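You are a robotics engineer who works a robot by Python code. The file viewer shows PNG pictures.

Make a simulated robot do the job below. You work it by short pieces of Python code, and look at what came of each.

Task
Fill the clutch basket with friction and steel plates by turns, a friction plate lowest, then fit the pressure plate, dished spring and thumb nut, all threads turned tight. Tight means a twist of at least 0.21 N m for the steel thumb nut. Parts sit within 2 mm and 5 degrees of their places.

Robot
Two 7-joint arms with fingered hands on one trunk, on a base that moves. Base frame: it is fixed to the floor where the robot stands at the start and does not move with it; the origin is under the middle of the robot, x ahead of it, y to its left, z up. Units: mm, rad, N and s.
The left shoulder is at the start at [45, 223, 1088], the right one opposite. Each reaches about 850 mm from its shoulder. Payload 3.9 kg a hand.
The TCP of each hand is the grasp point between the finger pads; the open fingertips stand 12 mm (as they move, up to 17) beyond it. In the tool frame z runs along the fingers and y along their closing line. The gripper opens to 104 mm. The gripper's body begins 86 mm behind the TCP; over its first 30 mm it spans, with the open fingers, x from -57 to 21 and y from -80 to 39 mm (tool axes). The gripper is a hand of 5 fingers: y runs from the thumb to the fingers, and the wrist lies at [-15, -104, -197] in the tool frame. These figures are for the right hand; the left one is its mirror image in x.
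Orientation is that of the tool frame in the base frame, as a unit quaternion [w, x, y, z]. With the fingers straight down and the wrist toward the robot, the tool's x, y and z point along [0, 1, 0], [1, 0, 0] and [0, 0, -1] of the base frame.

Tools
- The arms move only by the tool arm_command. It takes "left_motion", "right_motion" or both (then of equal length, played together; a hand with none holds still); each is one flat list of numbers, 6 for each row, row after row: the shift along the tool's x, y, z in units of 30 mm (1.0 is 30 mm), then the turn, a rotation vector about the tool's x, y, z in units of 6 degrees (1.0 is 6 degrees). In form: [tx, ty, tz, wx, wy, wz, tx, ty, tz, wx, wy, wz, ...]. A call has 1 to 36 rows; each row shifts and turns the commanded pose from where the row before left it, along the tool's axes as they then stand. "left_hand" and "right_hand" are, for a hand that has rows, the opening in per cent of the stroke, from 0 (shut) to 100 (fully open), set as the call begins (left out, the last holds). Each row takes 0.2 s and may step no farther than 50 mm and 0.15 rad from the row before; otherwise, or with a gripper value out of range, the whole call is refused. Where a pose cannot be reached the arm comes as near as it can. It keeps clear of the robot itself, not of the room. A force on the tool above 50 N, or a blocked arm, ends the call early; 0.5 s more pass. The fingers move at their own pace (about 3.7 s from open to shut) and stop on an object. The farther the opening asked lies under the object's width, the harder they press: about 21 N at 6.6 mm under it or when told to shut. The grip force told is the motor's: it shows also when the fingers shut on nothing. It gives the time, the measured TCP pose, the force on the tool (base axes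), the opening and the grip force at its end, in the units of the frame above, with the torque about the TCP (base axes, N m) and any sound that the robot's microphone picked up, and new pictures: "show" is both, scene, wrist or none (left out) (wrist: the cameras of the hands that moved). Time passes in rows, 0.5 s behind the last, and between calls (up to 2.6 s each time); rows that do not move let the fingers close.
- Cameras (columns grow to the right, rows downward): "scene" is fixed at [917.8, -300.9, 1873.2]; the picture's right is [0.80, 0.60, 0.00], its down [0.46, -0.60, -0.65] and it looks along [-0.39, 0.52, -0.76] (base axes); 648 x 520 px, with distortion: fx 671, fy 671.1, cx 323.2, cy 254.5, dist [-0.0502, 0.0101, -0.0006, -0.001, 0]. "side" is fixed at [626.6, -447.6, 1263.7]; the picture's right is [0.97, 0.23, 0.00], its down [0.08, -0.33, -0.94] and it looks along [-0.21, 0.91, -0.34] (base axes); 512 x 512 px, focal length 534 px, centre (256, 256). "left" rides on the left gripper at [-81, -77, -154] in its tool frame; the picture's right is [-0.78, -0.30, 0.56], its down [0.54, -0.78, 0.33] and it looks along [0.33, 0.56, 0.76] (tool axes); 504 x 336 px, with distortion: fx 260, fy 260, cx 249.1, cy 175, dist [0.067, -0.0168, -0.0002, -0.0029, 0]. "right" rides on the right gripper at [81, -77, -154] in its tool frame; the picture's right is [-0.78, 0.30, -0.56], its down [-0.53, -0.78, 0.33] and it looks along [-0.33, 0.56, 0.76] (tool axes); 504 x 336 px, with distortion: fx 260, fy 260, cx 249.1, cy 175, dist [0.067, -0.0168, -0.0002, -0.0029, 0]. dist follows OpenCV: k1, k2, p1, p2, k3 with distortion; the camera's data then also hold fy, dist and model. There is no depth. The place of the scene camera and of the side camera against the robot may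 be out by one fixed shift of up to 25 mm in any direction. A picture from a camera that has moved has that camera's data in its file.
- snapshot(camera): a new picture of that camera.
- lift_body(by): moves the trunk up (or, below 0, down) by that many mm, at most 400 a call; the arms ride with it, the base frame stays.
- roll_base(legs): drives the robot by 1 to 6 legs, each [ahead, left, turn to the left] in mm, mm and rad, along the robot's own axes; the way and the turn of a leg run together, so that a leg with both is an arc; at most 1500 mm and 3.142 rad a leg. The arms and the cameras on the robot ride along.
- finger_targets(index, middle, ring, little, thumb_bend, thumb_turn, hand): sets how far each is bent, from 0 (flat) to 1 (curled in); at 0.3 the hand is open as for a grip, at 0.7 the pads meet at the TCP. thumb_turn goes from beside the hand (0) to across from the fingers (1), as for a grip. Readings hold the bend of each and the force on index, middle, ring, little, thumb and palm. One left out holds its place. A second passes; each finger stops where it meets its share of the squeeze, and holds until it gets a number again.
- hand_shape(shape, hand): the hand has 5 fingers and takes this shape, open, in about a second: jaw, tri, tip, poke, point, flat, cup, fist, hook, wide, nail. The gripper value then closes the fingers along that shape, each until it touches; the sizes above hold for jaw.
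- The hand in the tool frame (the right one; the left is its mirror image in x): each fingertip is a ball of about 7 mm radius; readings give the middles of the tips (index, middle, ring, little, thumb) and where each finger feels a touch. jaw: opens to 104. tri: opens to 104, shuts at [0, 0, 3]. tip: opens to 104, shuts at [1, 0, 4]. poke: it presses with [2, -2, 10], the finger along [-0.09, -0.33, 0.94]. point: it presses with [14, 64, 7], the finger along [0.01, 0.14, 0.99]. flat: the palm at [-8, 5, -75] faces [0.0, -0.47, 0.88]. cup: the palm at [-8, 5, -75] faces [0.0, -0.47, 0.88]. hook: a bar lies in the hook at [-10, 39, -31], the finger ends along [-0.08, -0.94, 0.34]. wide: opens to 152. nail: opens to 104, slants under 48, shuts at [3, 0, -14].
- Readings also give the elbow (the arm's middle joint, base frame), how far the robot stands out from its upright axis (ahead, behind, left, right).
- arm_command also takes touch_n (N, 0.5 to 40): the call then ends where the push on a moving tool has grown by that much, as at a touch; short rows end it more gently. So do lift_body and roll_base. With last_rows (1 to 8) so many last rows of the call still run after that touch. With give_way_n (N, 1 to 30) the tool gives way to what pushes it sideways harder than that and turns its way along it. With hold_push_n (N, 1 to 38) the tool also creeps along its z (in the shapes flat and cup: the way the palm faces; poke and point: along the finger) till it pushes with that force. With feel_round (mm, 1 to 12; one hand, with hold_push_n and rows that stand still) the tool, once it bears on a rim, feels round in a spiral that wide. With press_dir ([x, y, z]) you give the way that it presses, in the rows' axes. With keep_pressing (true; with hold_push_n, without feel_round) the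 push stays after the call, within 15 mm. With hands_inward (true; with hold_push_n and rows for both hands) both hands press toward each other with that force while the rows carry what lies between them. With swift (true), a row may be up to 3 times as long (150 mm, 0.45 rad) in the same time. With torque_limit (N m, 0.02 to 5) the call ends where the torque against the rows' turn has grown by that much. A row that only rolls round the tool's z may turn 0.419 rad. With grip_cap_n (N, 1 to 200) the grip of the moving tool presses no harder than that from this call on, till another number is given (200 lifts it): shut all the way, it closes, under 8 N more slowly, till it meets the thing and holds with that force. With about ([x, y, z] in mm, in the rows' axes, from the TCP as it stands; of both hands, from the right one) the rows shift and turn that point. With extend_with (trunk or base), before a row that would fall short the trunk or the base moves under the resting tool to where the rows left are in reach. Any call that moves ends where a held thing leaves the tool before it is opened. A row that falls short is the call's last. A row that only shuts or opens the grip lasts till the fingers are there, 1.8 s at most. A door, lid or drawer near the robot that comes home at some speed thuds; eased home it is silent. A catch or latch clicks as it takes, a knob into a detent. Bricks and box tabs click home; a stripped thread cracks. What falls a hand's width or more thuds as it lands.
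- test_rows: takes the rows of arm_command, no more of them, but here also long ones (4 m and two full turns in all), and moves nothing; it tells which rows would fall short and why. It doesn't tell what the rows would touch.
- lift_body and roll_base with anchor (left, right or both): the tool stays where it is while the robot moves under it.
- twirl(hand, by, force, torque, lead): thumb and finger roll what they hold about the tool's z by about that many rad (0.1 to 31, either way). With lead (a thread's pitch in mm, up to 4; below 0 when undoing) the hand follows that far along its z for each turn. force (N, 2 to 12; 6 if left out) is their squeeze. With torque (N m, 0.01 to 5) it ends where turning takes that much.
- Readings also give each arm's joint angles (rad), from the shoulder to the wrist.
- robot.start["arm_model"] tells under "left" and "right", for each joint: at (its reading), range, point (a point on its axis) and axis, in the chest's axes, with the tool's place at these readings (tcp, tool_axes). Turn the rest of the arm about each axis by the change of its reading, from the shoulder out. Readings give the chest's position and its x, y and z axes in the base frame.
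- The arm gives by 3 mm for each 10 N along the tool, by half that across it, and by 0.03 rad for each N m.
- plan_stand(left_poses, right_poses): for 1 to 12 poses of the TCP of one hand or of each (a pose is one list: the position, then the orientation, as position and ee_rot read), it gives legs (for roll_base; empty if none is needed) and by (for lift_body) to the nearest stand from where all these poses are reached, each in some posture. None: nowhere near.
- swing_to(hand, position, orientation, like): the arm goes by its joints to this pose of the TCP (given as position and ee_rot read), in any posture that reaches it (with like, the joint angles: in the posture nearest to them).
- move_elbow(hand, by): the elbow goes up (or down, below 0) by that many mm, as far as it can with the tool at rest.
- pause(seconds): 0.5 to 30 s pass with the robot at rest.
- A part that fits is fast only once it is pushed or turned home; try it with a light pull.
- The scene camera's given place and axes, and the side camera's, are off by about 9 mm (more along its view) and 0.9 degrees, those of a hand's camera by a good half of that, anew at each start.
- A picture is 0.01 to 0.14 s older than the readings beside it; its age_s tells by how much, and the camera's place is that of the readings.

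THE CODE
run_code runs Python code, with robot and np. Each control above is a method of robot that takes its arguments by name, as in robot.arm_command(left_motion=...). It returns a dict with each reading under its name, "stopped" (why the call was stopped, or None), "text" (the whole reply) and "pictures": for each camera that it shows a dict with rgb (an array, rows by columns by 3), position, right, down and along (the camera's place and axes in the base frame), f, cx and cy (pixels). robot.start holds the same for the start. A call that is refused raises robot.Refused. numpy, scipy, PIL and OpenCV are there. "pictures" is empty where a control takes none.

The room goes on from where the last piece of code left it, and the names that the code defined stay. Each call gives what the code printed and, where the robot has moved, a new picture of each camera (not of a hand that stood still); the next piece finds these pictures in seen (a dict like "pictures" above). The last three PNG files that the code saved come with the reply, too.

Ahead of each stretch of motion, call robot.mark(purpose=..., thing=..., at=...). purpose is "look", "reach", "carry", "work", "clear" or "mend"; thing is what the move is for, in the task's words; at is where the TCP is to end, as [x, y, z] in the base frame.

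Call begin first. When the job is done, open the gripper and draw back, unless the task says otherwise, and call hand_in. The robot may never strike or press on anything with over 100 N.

Request:
begin()

```text
The code runs in /workdir/runs/start0.
clock: 0.0
left_position: [382.4, 437.9, 1071.0]
left_ee_rot: [0.001, 0.707, 0.707, -0.001]
left_wrist_force: [0.5, 1.0, 0.7]
left_ft_torque: [0.02, 0.0, 0.02]
left_gripper_width: 103.8
left_finger_force: 0.1
left_shape: jaw
left_bend: [0.3, 0.3, 0.3, 0.3, 0.3, 0.97]
left_finger forces: [0.1, 0.0, 0.0, 0.1, 0.0, 0.0]
left_fingertips: [[-6.5, 58.3, 2.4], [10.8, 58.8, 3.7], [28.0, 60.5, 0.3], [43.1, 57.1, -18.5], [0.5, -58.9, 1.7]]
left_joint angles: [0.496, 1.475, 0.36, 2.005, 1.524, -1.689, 0.401]
left_elbow: [72.0, 551.6, 1071.1]
right_position: [432.9, 58.6, 1115.3]
right_ee_rot: [0.0, 0.707, 0.708, -0.001]
right_wrist_force: [-0.3, -0.1, 0.6]
right_ft_torque: [0.01, 0.0, 0.0]
right_gripper_width: 103.6
right_finger_force: 0.0
right_shape: jaw
right_bend: [0.3, 0.3, 0.3, 0.3, 0.3, 0.97]
right_finger forces: [0.0, 0.0, 0.1, 0.1, 0.0, 0.0]
right_fingertips: [[6.4, 57.9, 2.1], [-10.7, 59.0, 3.6], [-27.7, 59.0, -0.5], [-42.6, 56.6, -19.3], [-0.2, -59.3, 2.2]]
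right_joint angles: [2.161, 0.15, -1.337, 1.691, -1.723, 1.792, -1.639]
right_elbow: [335.8, -252.4, 1239.3]
trunk travel left (down, up): [-208.0, 183.0]
robot x, y, heading: [0.6, 1.5, 0.001]
stands out: [509.0, 412.0, 619.0, 308.0]
chest position: [5.7, 2.2, 1091.3]
chest axes: [[0.9926, -0.0003, -0.1212], [0.0, 1.0, -0.0023], [0.1212, 0.0022, 0.9926]]
at 0 s; pictures: scene, right, left, side
```

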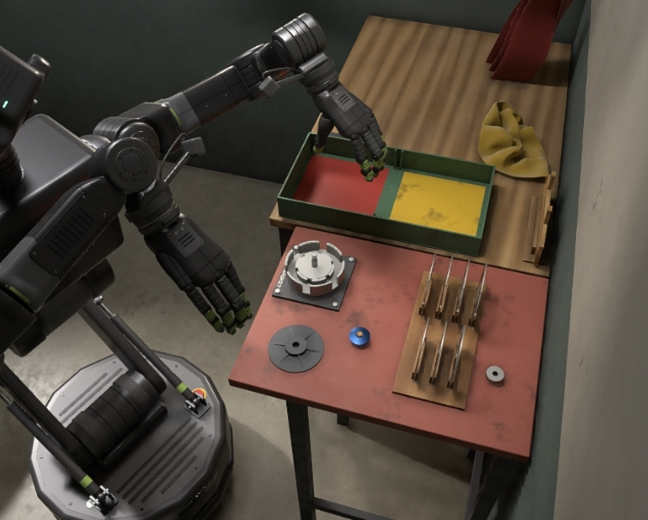

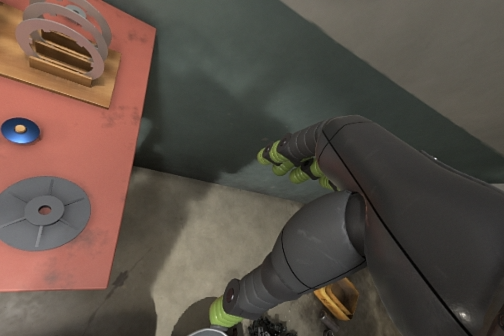

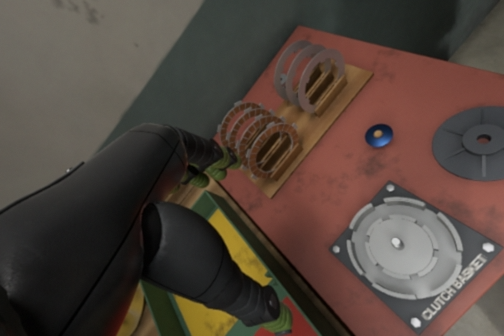

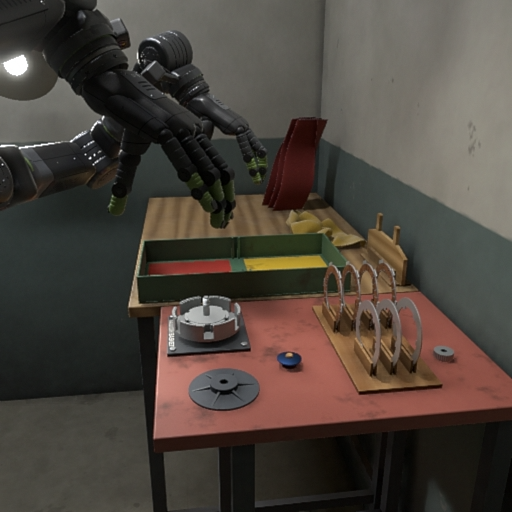

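```python
from PIL import Image
import cv2, os
print(robot.start.keys())
P=robot.start['pictures']
for k,v in P.items():
    print(k,{a:(b if a!='rgb' else b.shape) for a,b in v.items()})
print(robot.start['arm_model'])
def crop(p,box,s,name):
    im=Image.fromarray(p['rgb'] if isinstance(p,dict) else p).crop(box)
    im=im.resize((int(im.width*s),int(im.height*s)),Image.BICUBIC); im.save(name)
crop(P['scene'],(250,220,530,420),5,'a.png')
crop(P['side'],(150,250,470,430),4.5,'b.png')
crop(P['left'],(200,10,504,336),4,'c.png')
```

```text
dict_keys(['stopped', 'text', 'clock', 'left_position', 'left_ee_rot', 'left_wrist_force', 'left_ft_torque', 'left_gripper_width', 'left_finger_force', 'left_shape', 'left_bend', 'left_finger forces', 'left_fingertips', 'left_joint angles', 'left_elbow', 'right_position', 'right_ee_rot', 'right_wrist_force', 'right_ft_torque', 'right_gripper_width', 'right_finger_force', 'right_shape', 'right_bend', 'right_finger forces', 'right_fingertips', 'right_joint angles', 'right_elbow', 'trunk travel left (down, up)', 'robot x, y, heading', 'stands out', 'chest position', 'chest axes', 'pictures', 'arm_model'])
scene {'position': array([ 917.8, -300.9, 1873.2]), 'right': array([0.798 , 0.6027, 0.    ]), 'down': array([ 0.4566, -0.6045, -0.6528]), 'along': array([-0.3934,  0.5209, -0.7575]), 'f': 671.0, 'cx': 323.2, 'cy': 254.5, 'fy': 671.1, 'dist': array([-0.0502,  0.0101, -0.0006, -0.001 ,  0.    ]), 'model': 'radial', 'age_s': 0.022, 'rgb': (520, 648, 3)}
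right {'position': array([ 355.4,  139.3, 1270.9]), 'right': array([ 0.2958, -0.776 ,  0.5571]), 'down': array([-0.7779, -0.5341, -0.331 ]), 'along': array([ 0.5544, -0.3354, -0.7617]), 'f': 260.0, 'cx': 249.1, 'cy': 175.0, 'fy': 260.0, 'dist': array([ 0.067 , -0.0168, -0.0002, -0.0029,  0.    ]), 'model': 'radial', 'age_s': 0.029, 'rgb': (336, 504, 3)}
left {'position': array([ 305.9,  357.1, 1226.5]), 'right': array([-0.2961, -0.7765, -0.5562]), 'down': array([-0.7773,  0.5343, -0.3322]), 'along': array([ 0.5551,  0.334 , -0.7618]), 'f': 260.0, 'cx': 249.1, 'cy': 175.0, 'fy': 260.0, 'dist': array([ 0.067 , -0.0168, -0.0002, -0.0029,  0.    ]), 'model': 'radial', 'age_s': 0.021, 'rgb': (336, 504, 3)}
side {'position': array([ 626.6, -447.6, 1263.7]), 'right': array([0.9742, 0.2257, 0.    ]), 'down': array([ 0.0776, -0.3349, -0.9391]), 'along': array([-0.2119,  0.9148, -0.3438]), 'f': 533.5, 'cx': 256.0, 'cy': 256.0, 'age_s': 0.039, 'rgb': (512, 512, 3)}
{'left': {'at': [0.49585, 1.47498, 0.36006, 2.00626, 1.52297, -1.69, 0.40177], 'range': [[-1.15192, 2.96706], [-0.40143, 2.56563], [-2.56563, 2.56563], [0.03491, 2.51327], [-2.86234, 2.86234], [-2.00713, 2.00713], [-3.00197, 3.00197]], 'point': [[39.0, 151.1, 0.9], [39.0, 220.6, 1.0], [43.5, 318.4, -7.0], [67.0, 547.4, -10.7], [129.0, 527.9, 63.7], [247.3, 447.6, 211.5], [285.5, 447.7, 171.9]], 'axis': [[0.0003, -1.0, -0.0022], [0.8792, -0.0008, 0.4765], [-0.0454, -0.9956, 0.082], [0.7537, -0.0879, -0.6513], [-0.5753, 0.3907, -0.7186], [-0.2812, -0.9195, -0.2748], [-0.6942, -0.0028, 0.7198]], 'slides': [False, False, False, False, False, False, False], 'tcp': [374.9, 433.3, 28.3], 'tool_axes': [[-0.0003, 1.0, 0.0036], [0.9926, -0.0002, 0.1212], [0.1212, 0.0036, -0.9926]]}, 'right': {'at': [2.16002, 0.1508, -1.33779, 1.69053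, -1.72299, 1.7928, -1.63834], 'range': [[-1.15192, 2.96706], [-0.40143, 2.56563], [-2.56563, 2.56563], [0.03491, 2.51327], [-2.86234, 2.86234], [-2.00713, 2.00713], [-3.00197, 3.00197]], 'point': [[39.1, -156.0, 0.2], [39.1, -225.5, 0.0], [119.9, -240.4, 54.1], [308.1, -255.8, 185.6], [314.2, -162.4, 217.3], [292.5, 37.5, 260.0], [330.7, 37.7, 220.4]], 'axis': [[0.0003, -1.0, -0.0022], [0.5564, 0.002, -0.8309], [0.8215, -0.1513, 0.5498], [-0.5701, -0.2303, 0.7886], [-0.1054, 0.9725, 0.2077], [-0.7189, 0.0698, -0.6916], [0.6934, 0.0026, -0.7205]], 'slides': [False, False, False, False, False, False, False], 'tcp': [419.9, 53.2, 76.8], 'tool_axes': [[-0.0001, 1.0, 0.0036], [0.9928, -0.0003, 0.1202], [0.1202, 0.0035, -0.9927]]}}
at 0 s; pictures: a.png, b.png, c.png
```

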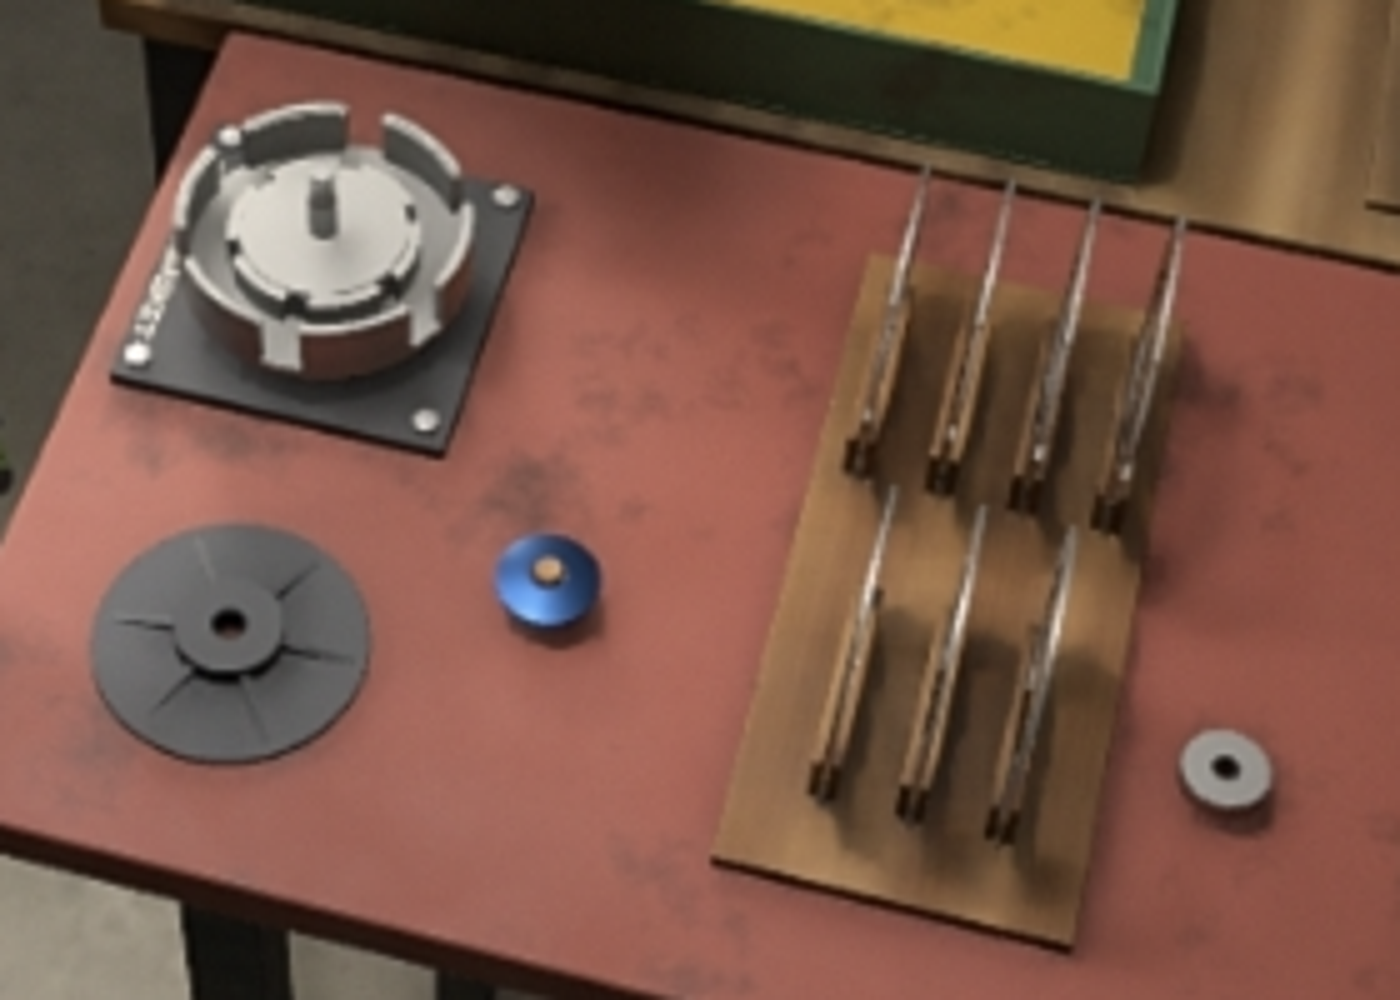

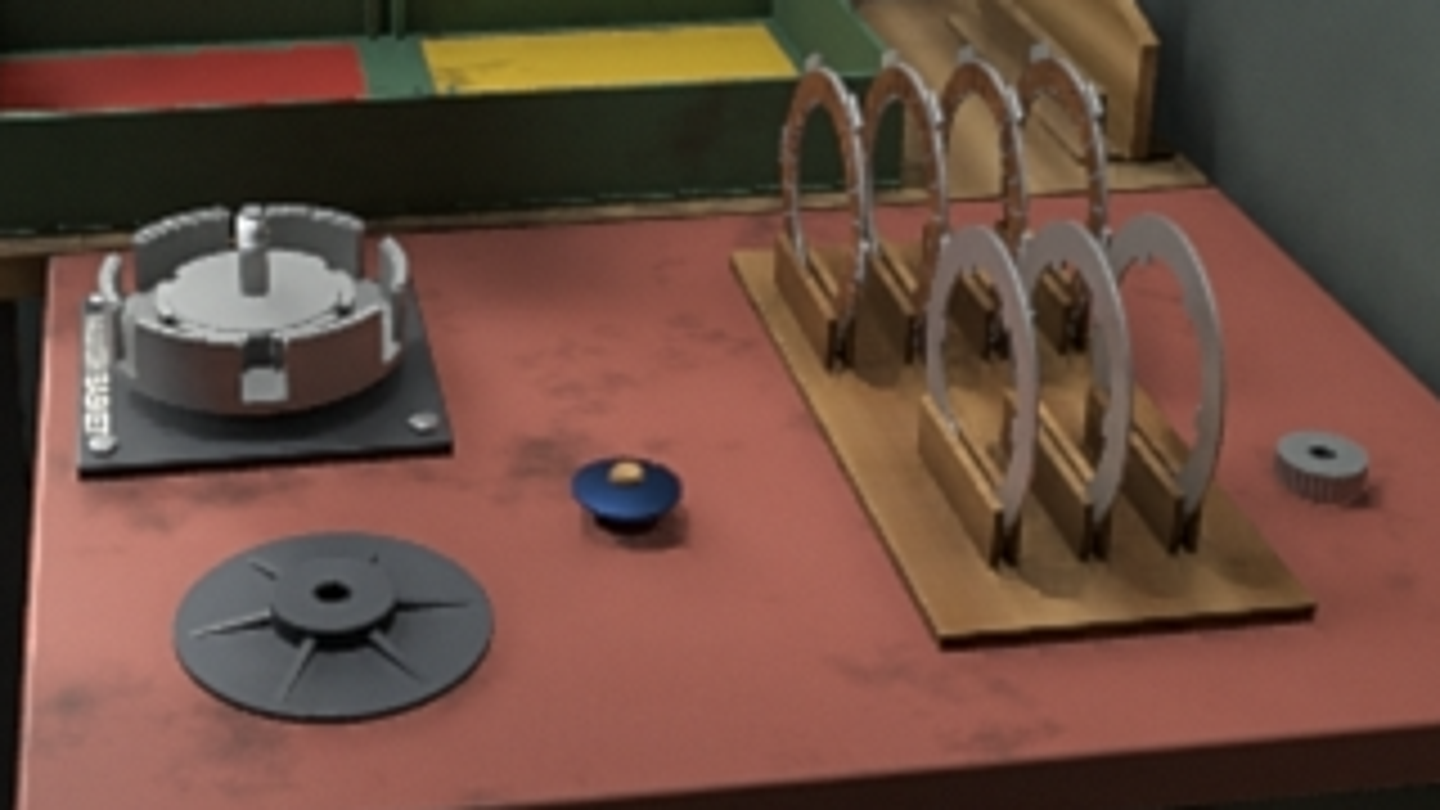

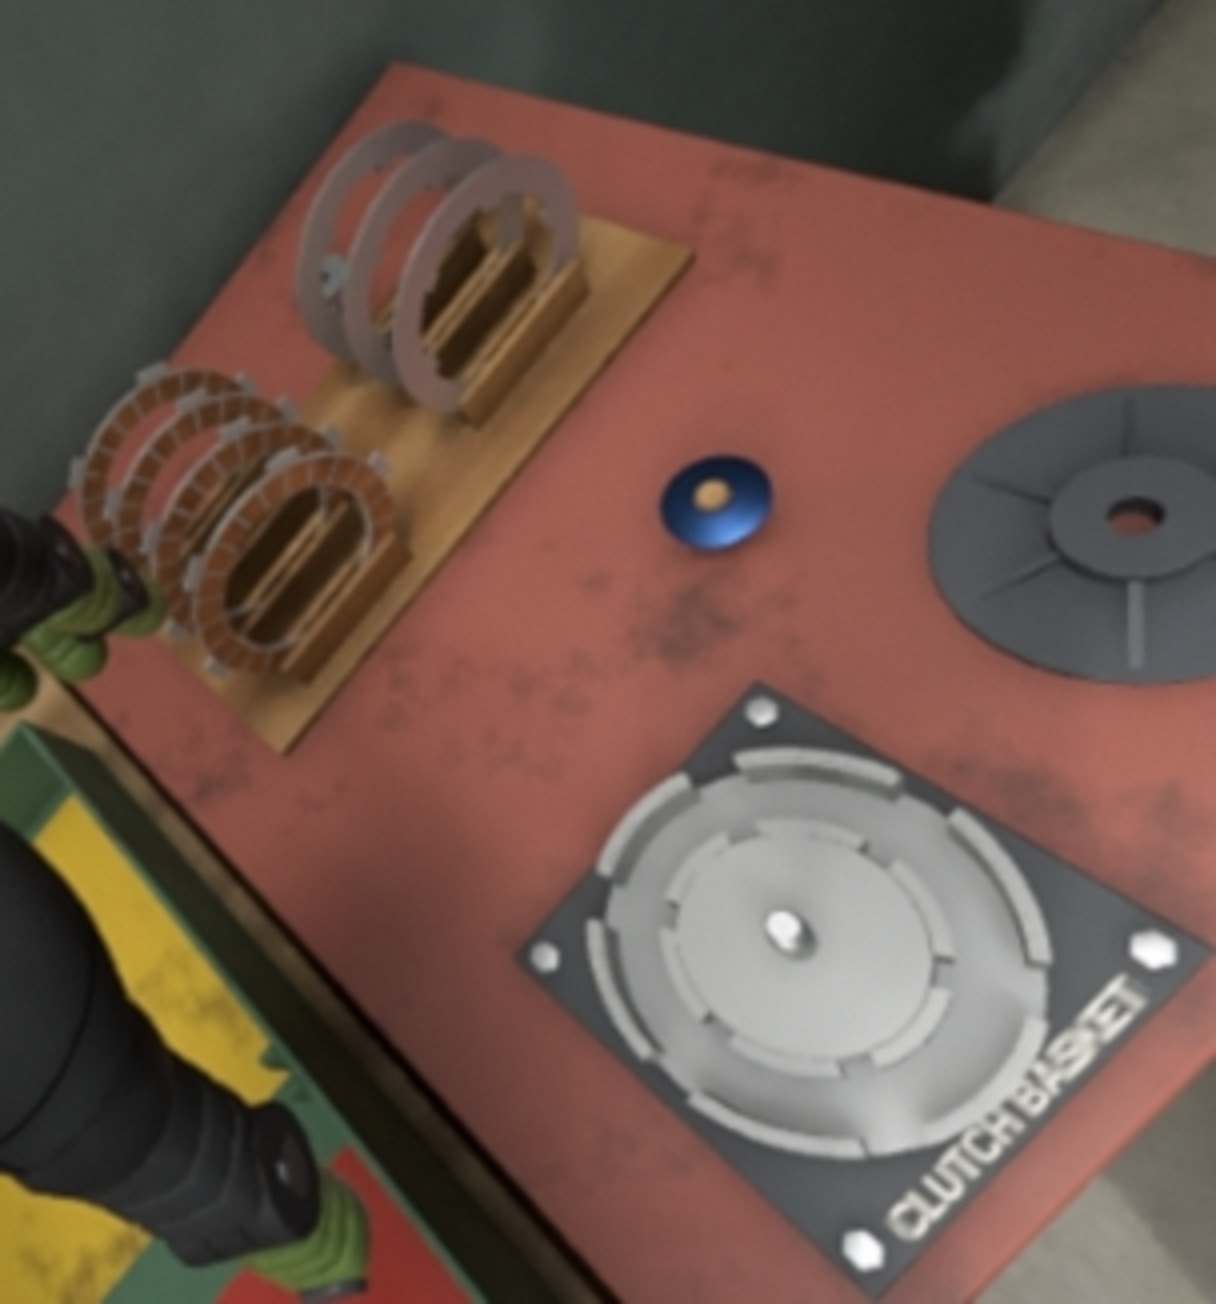

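```python
def avg(cam,n=6):
    ims=[];p=None
    for i in range(n):
        r=robot.snapshot(camera=cam); p=r['pictures'][cam]; ims.append(p['rgb'].astype(float))
    p=dict(p); p['rgb']=np.clip(np.mean(ims,0),0,255).round().astype(np.uint8); p['f64']=np.mean(ims,0)
    return p,r
A={}
for c in ['scene','side','left','right']:
    A[c],r=avg(c,6)
    print(c,A[c]['position'],A[c]['along'])
print(r['text'])
crop(A['right'],(0,0,200,300),5,'a.png')
crop(A['left'],(200,20,400,220),7,'b.png')
crop(A['left'],(320,170,504,336),8,'c.png')
```

```text
scene [ 917.8 -300.9 1873.2] [-0.3934  0.5209 -0.7575]
side [ 626.6 -447.6 1263.7] [-0.2119  0.9148 -0.3438]
left [ 305.9  357.1 1226.5] [ 0.5551  0.334  -0.7618]
right [ 355.4  139.3 1270.9] [ 0.5544 -0.3354 -0.7617]
taken
at 0 s; pictures: a.png, b.png, c.png
```

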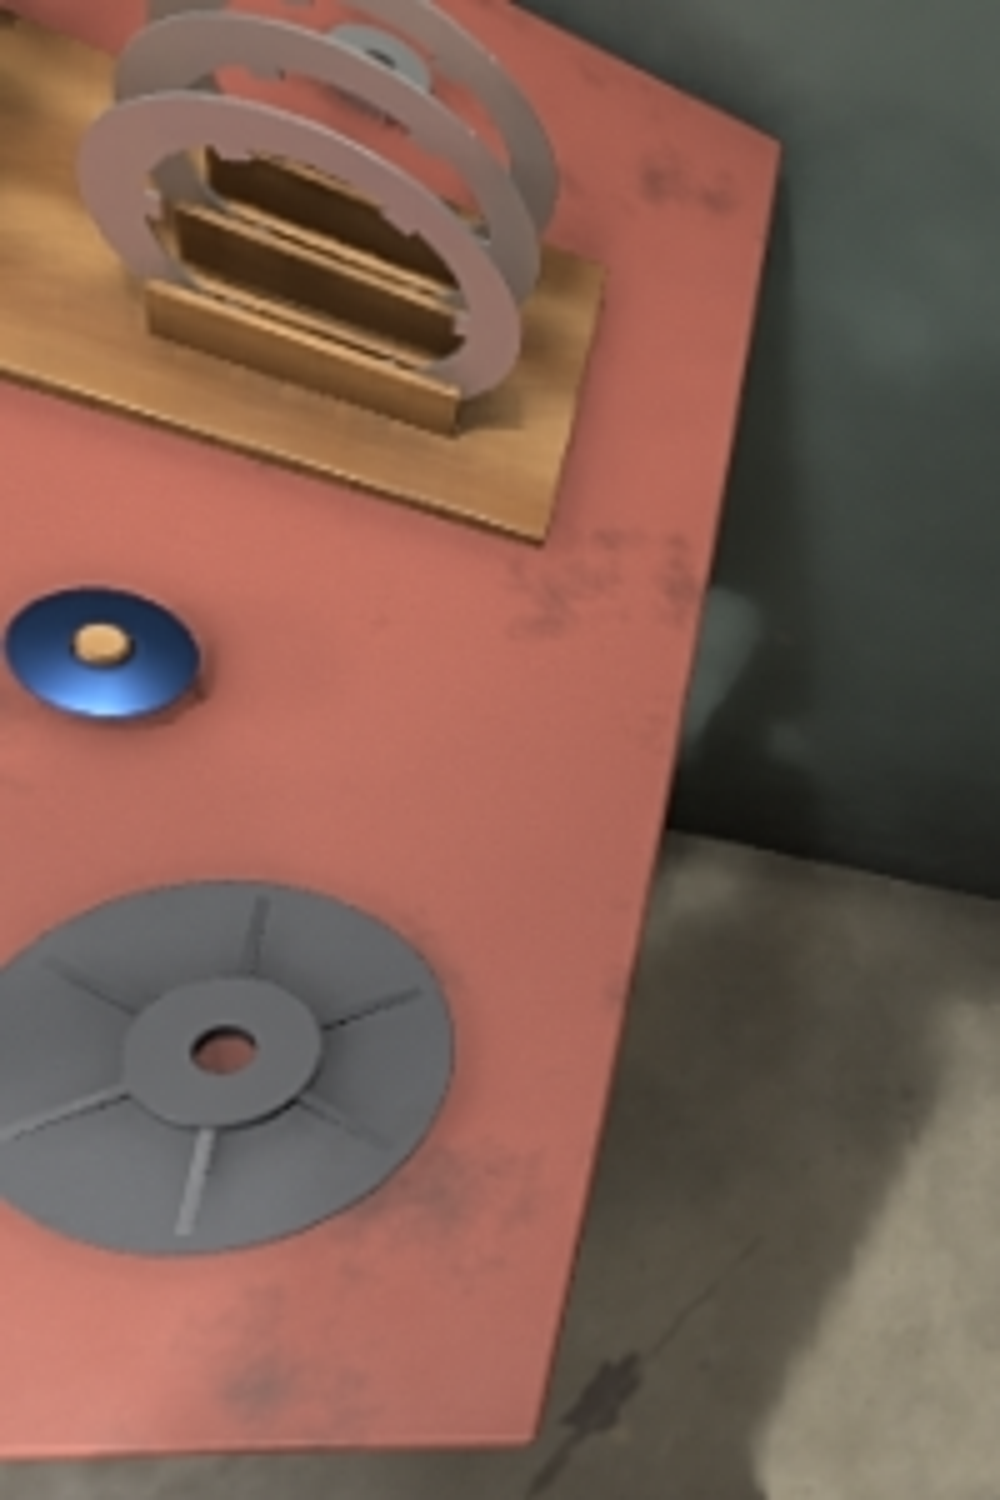

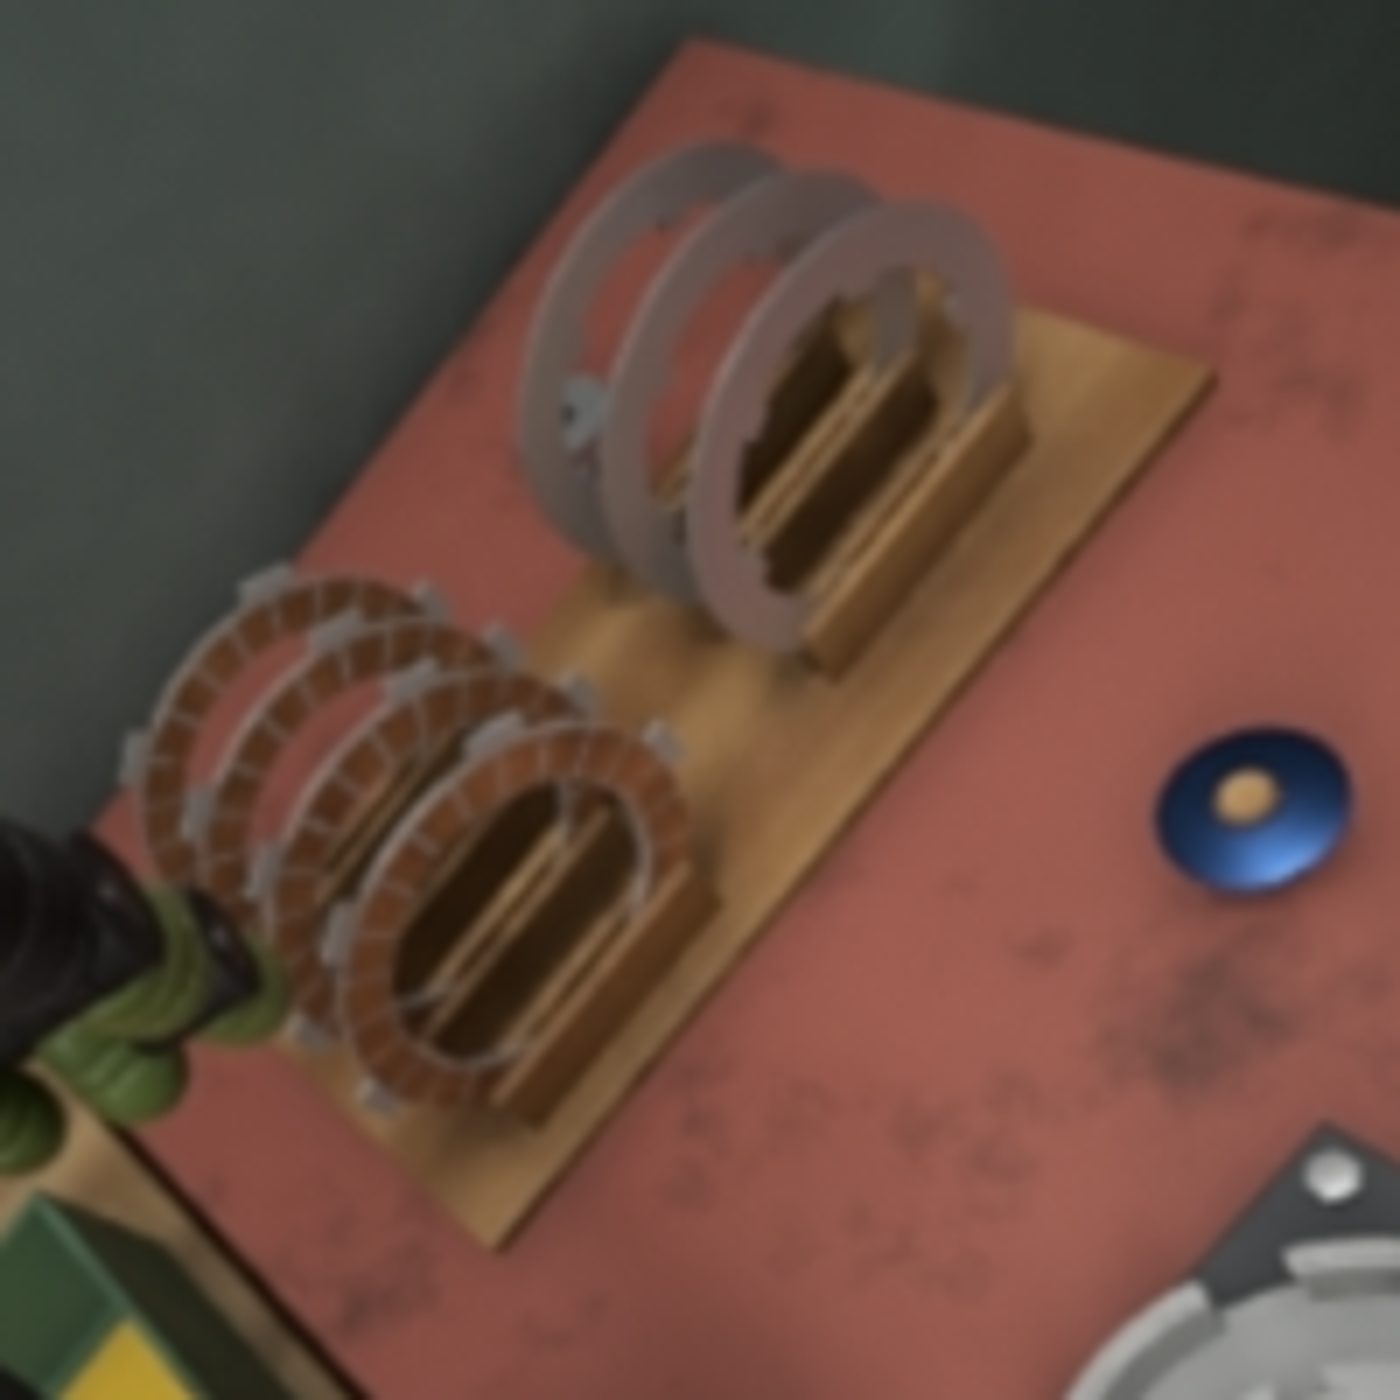

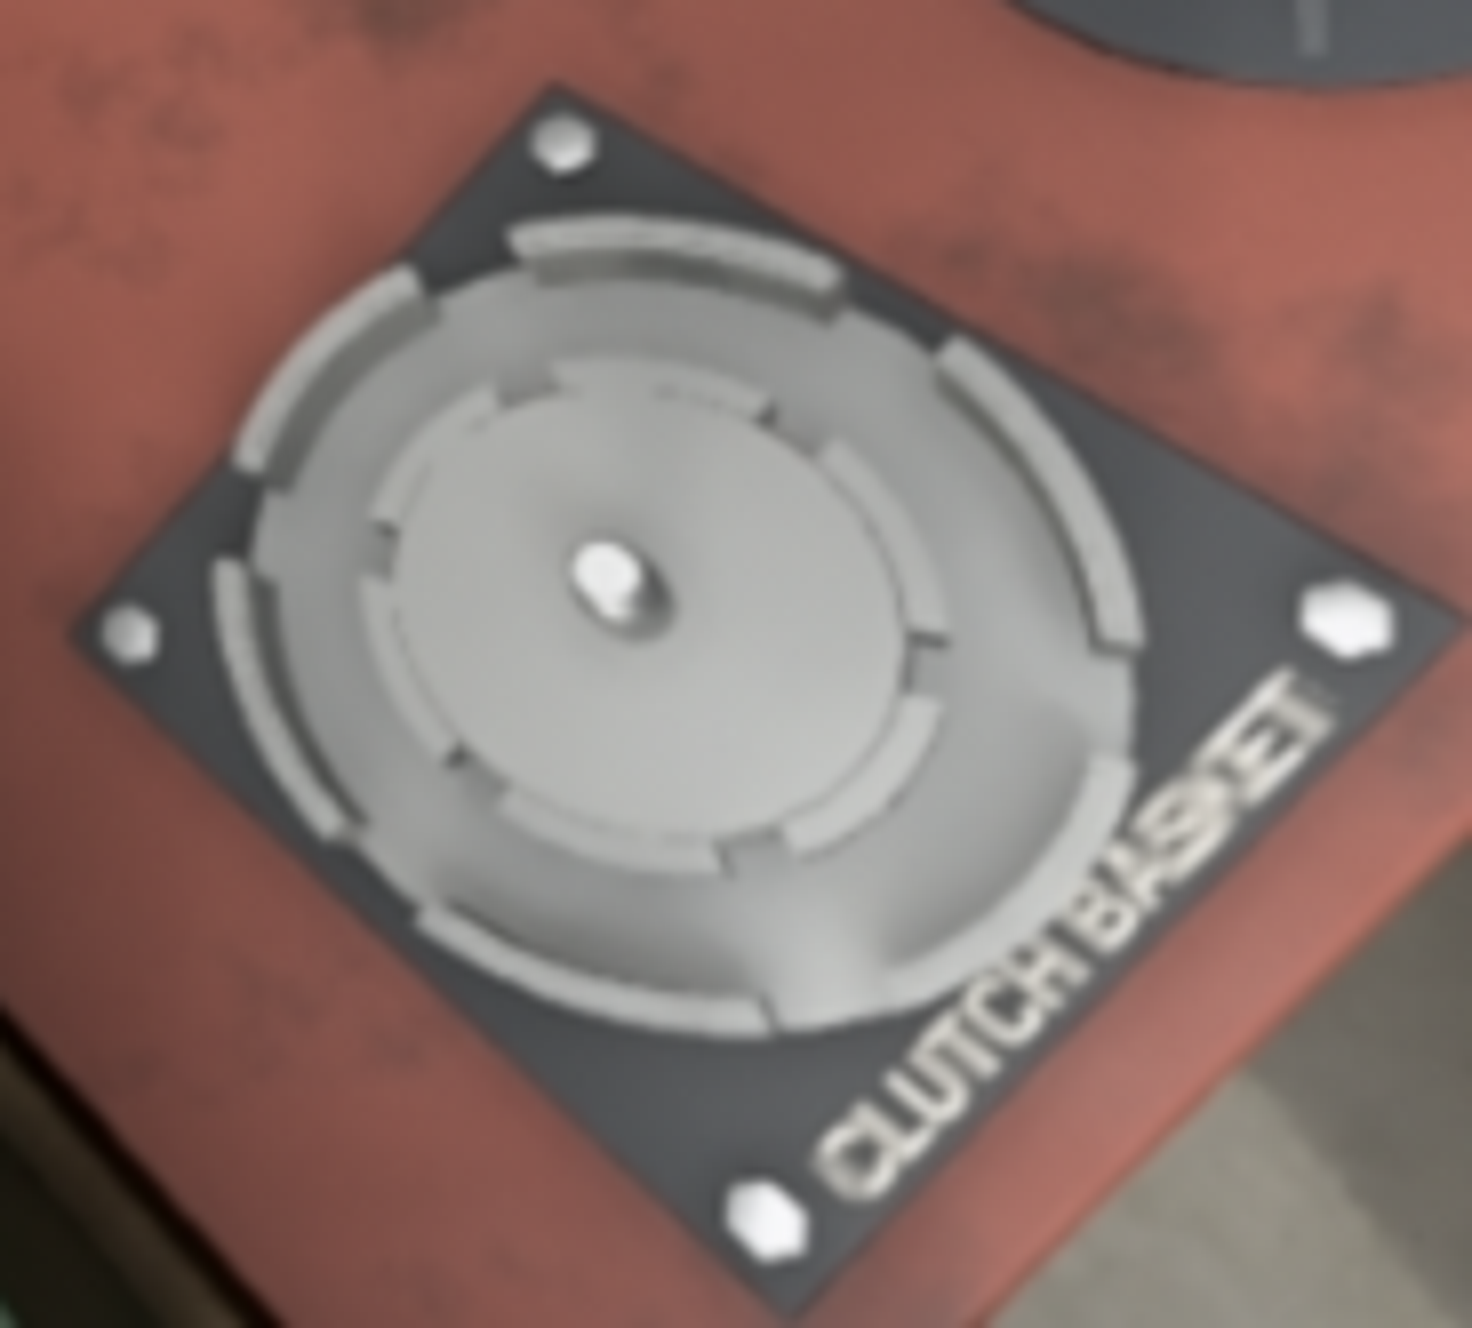

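```python
crop(A['scene'],(260,230,380,380),10,'a.png')
crop(A['side'],(155,285,315,420),9,'b.png')
crop(A['side'],(300,250,470,400),9,'c.png')
```

```text
at 0 s; pictures: a.png, b.png, c.png
```

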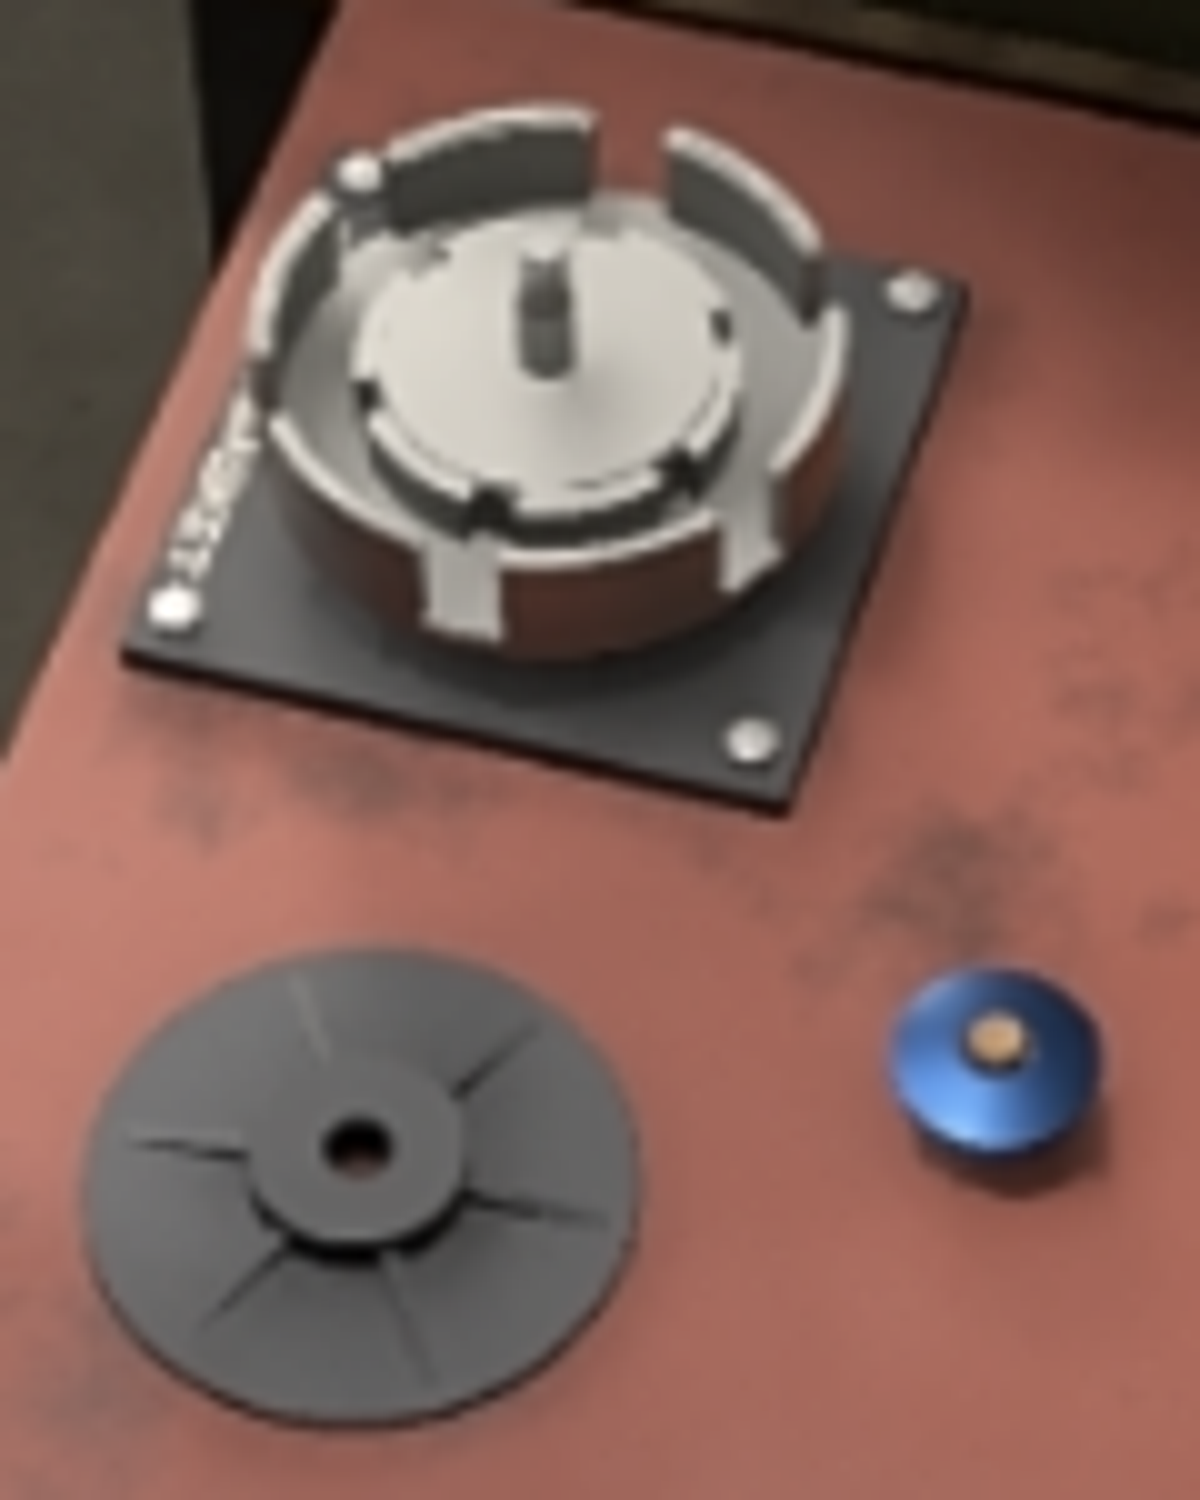

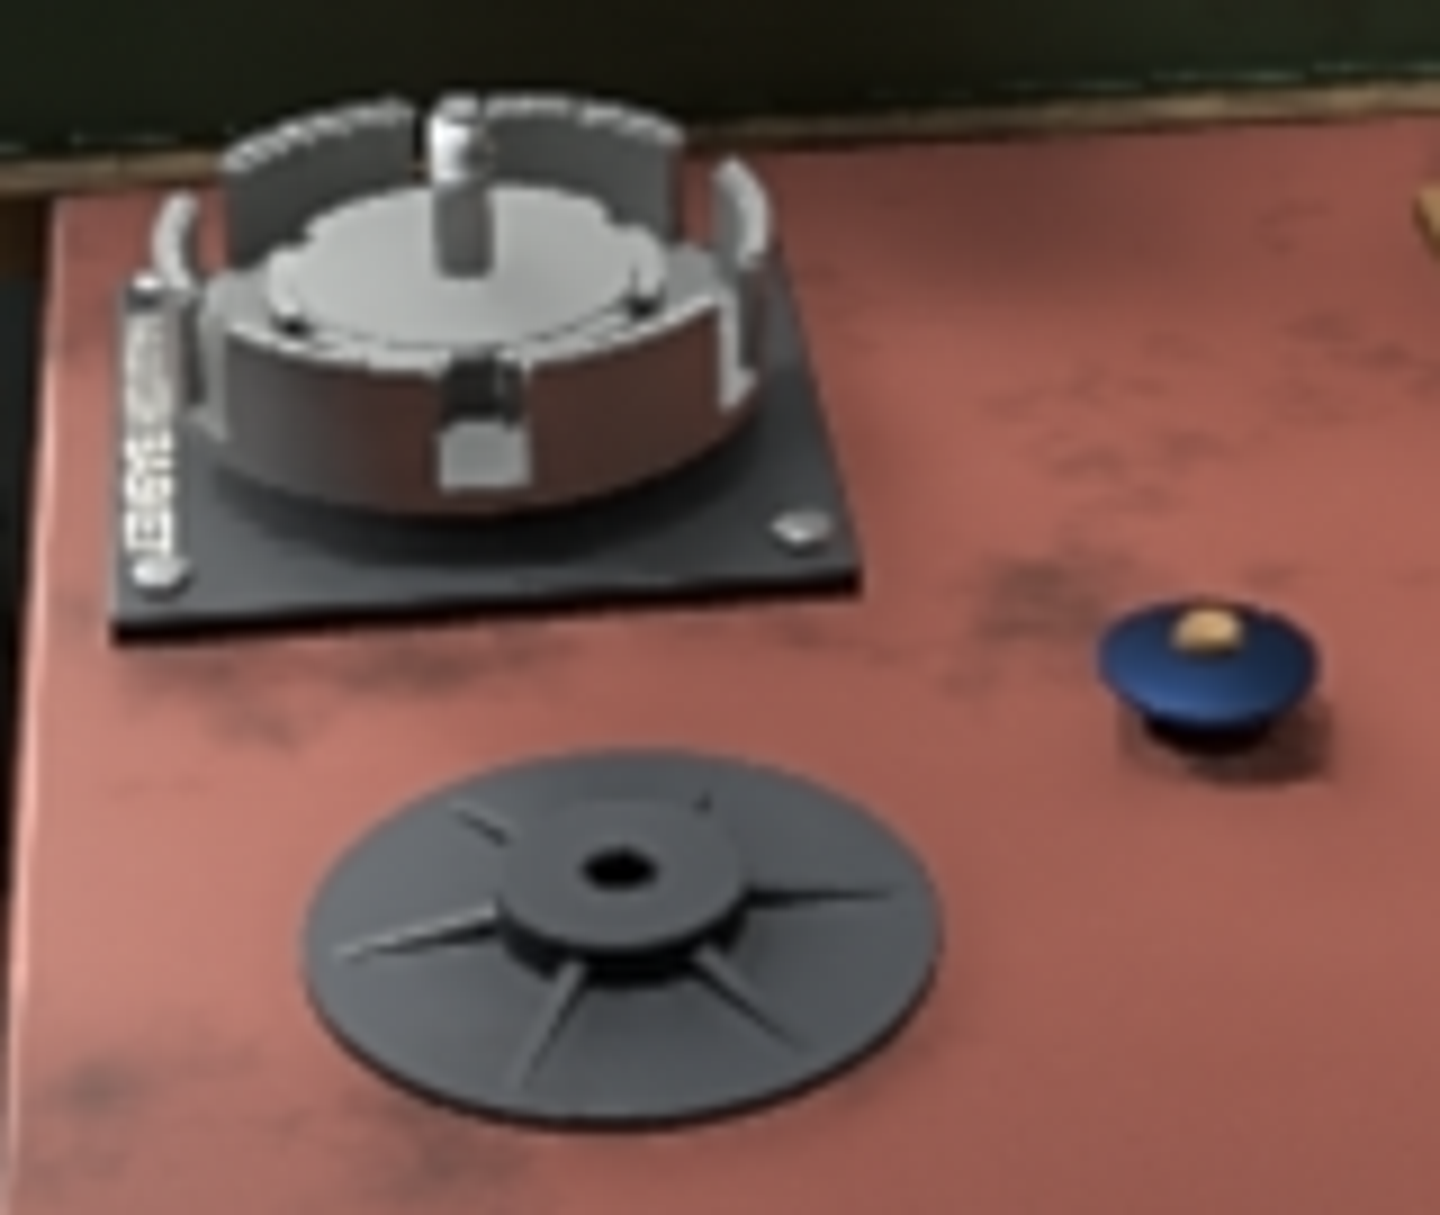

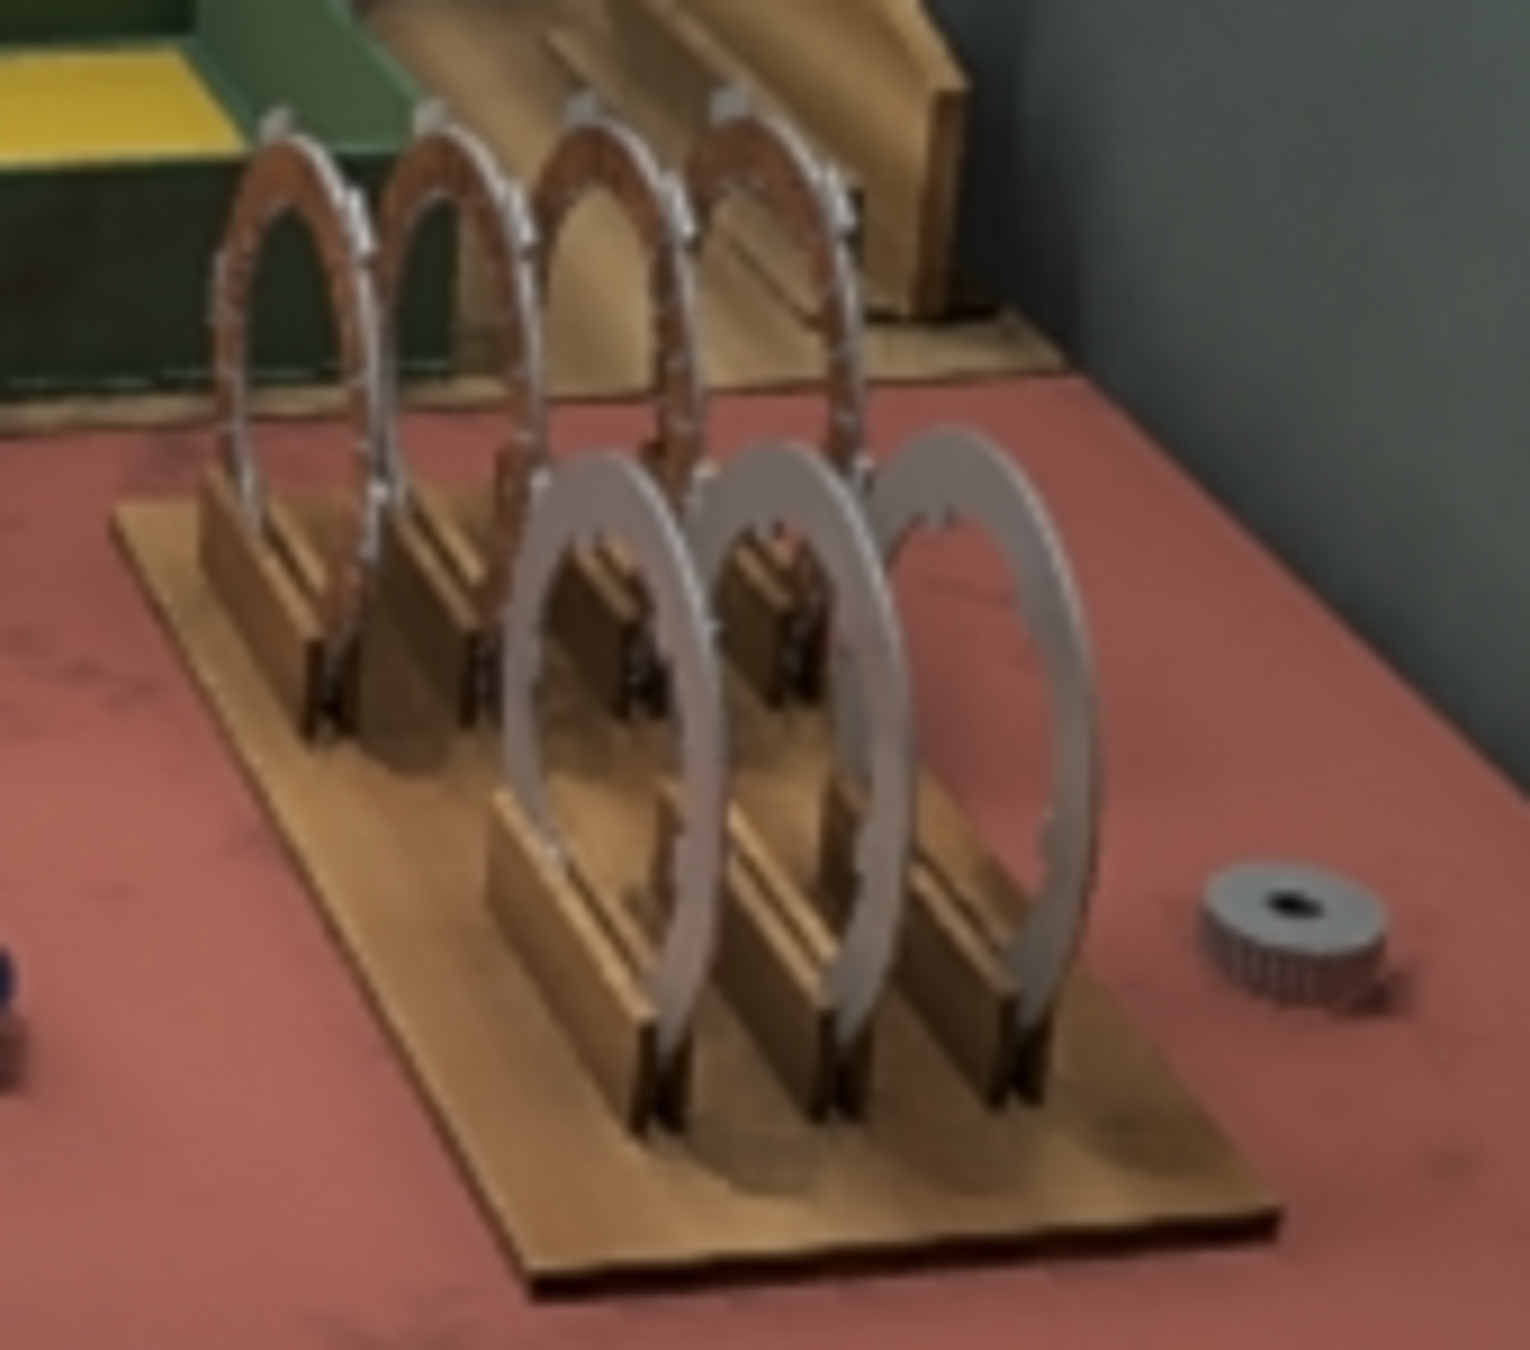

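```python
crop(A['scene'],(380,240,520,420),8,'a.png')
crop(A['scene'],(190,200,570,480),4,'b.png')
crop(A['side'],(90,130,512,470),3.5,'c.png')
```

```text
at 0 s; pictures: a.png, b.png, c.png
```

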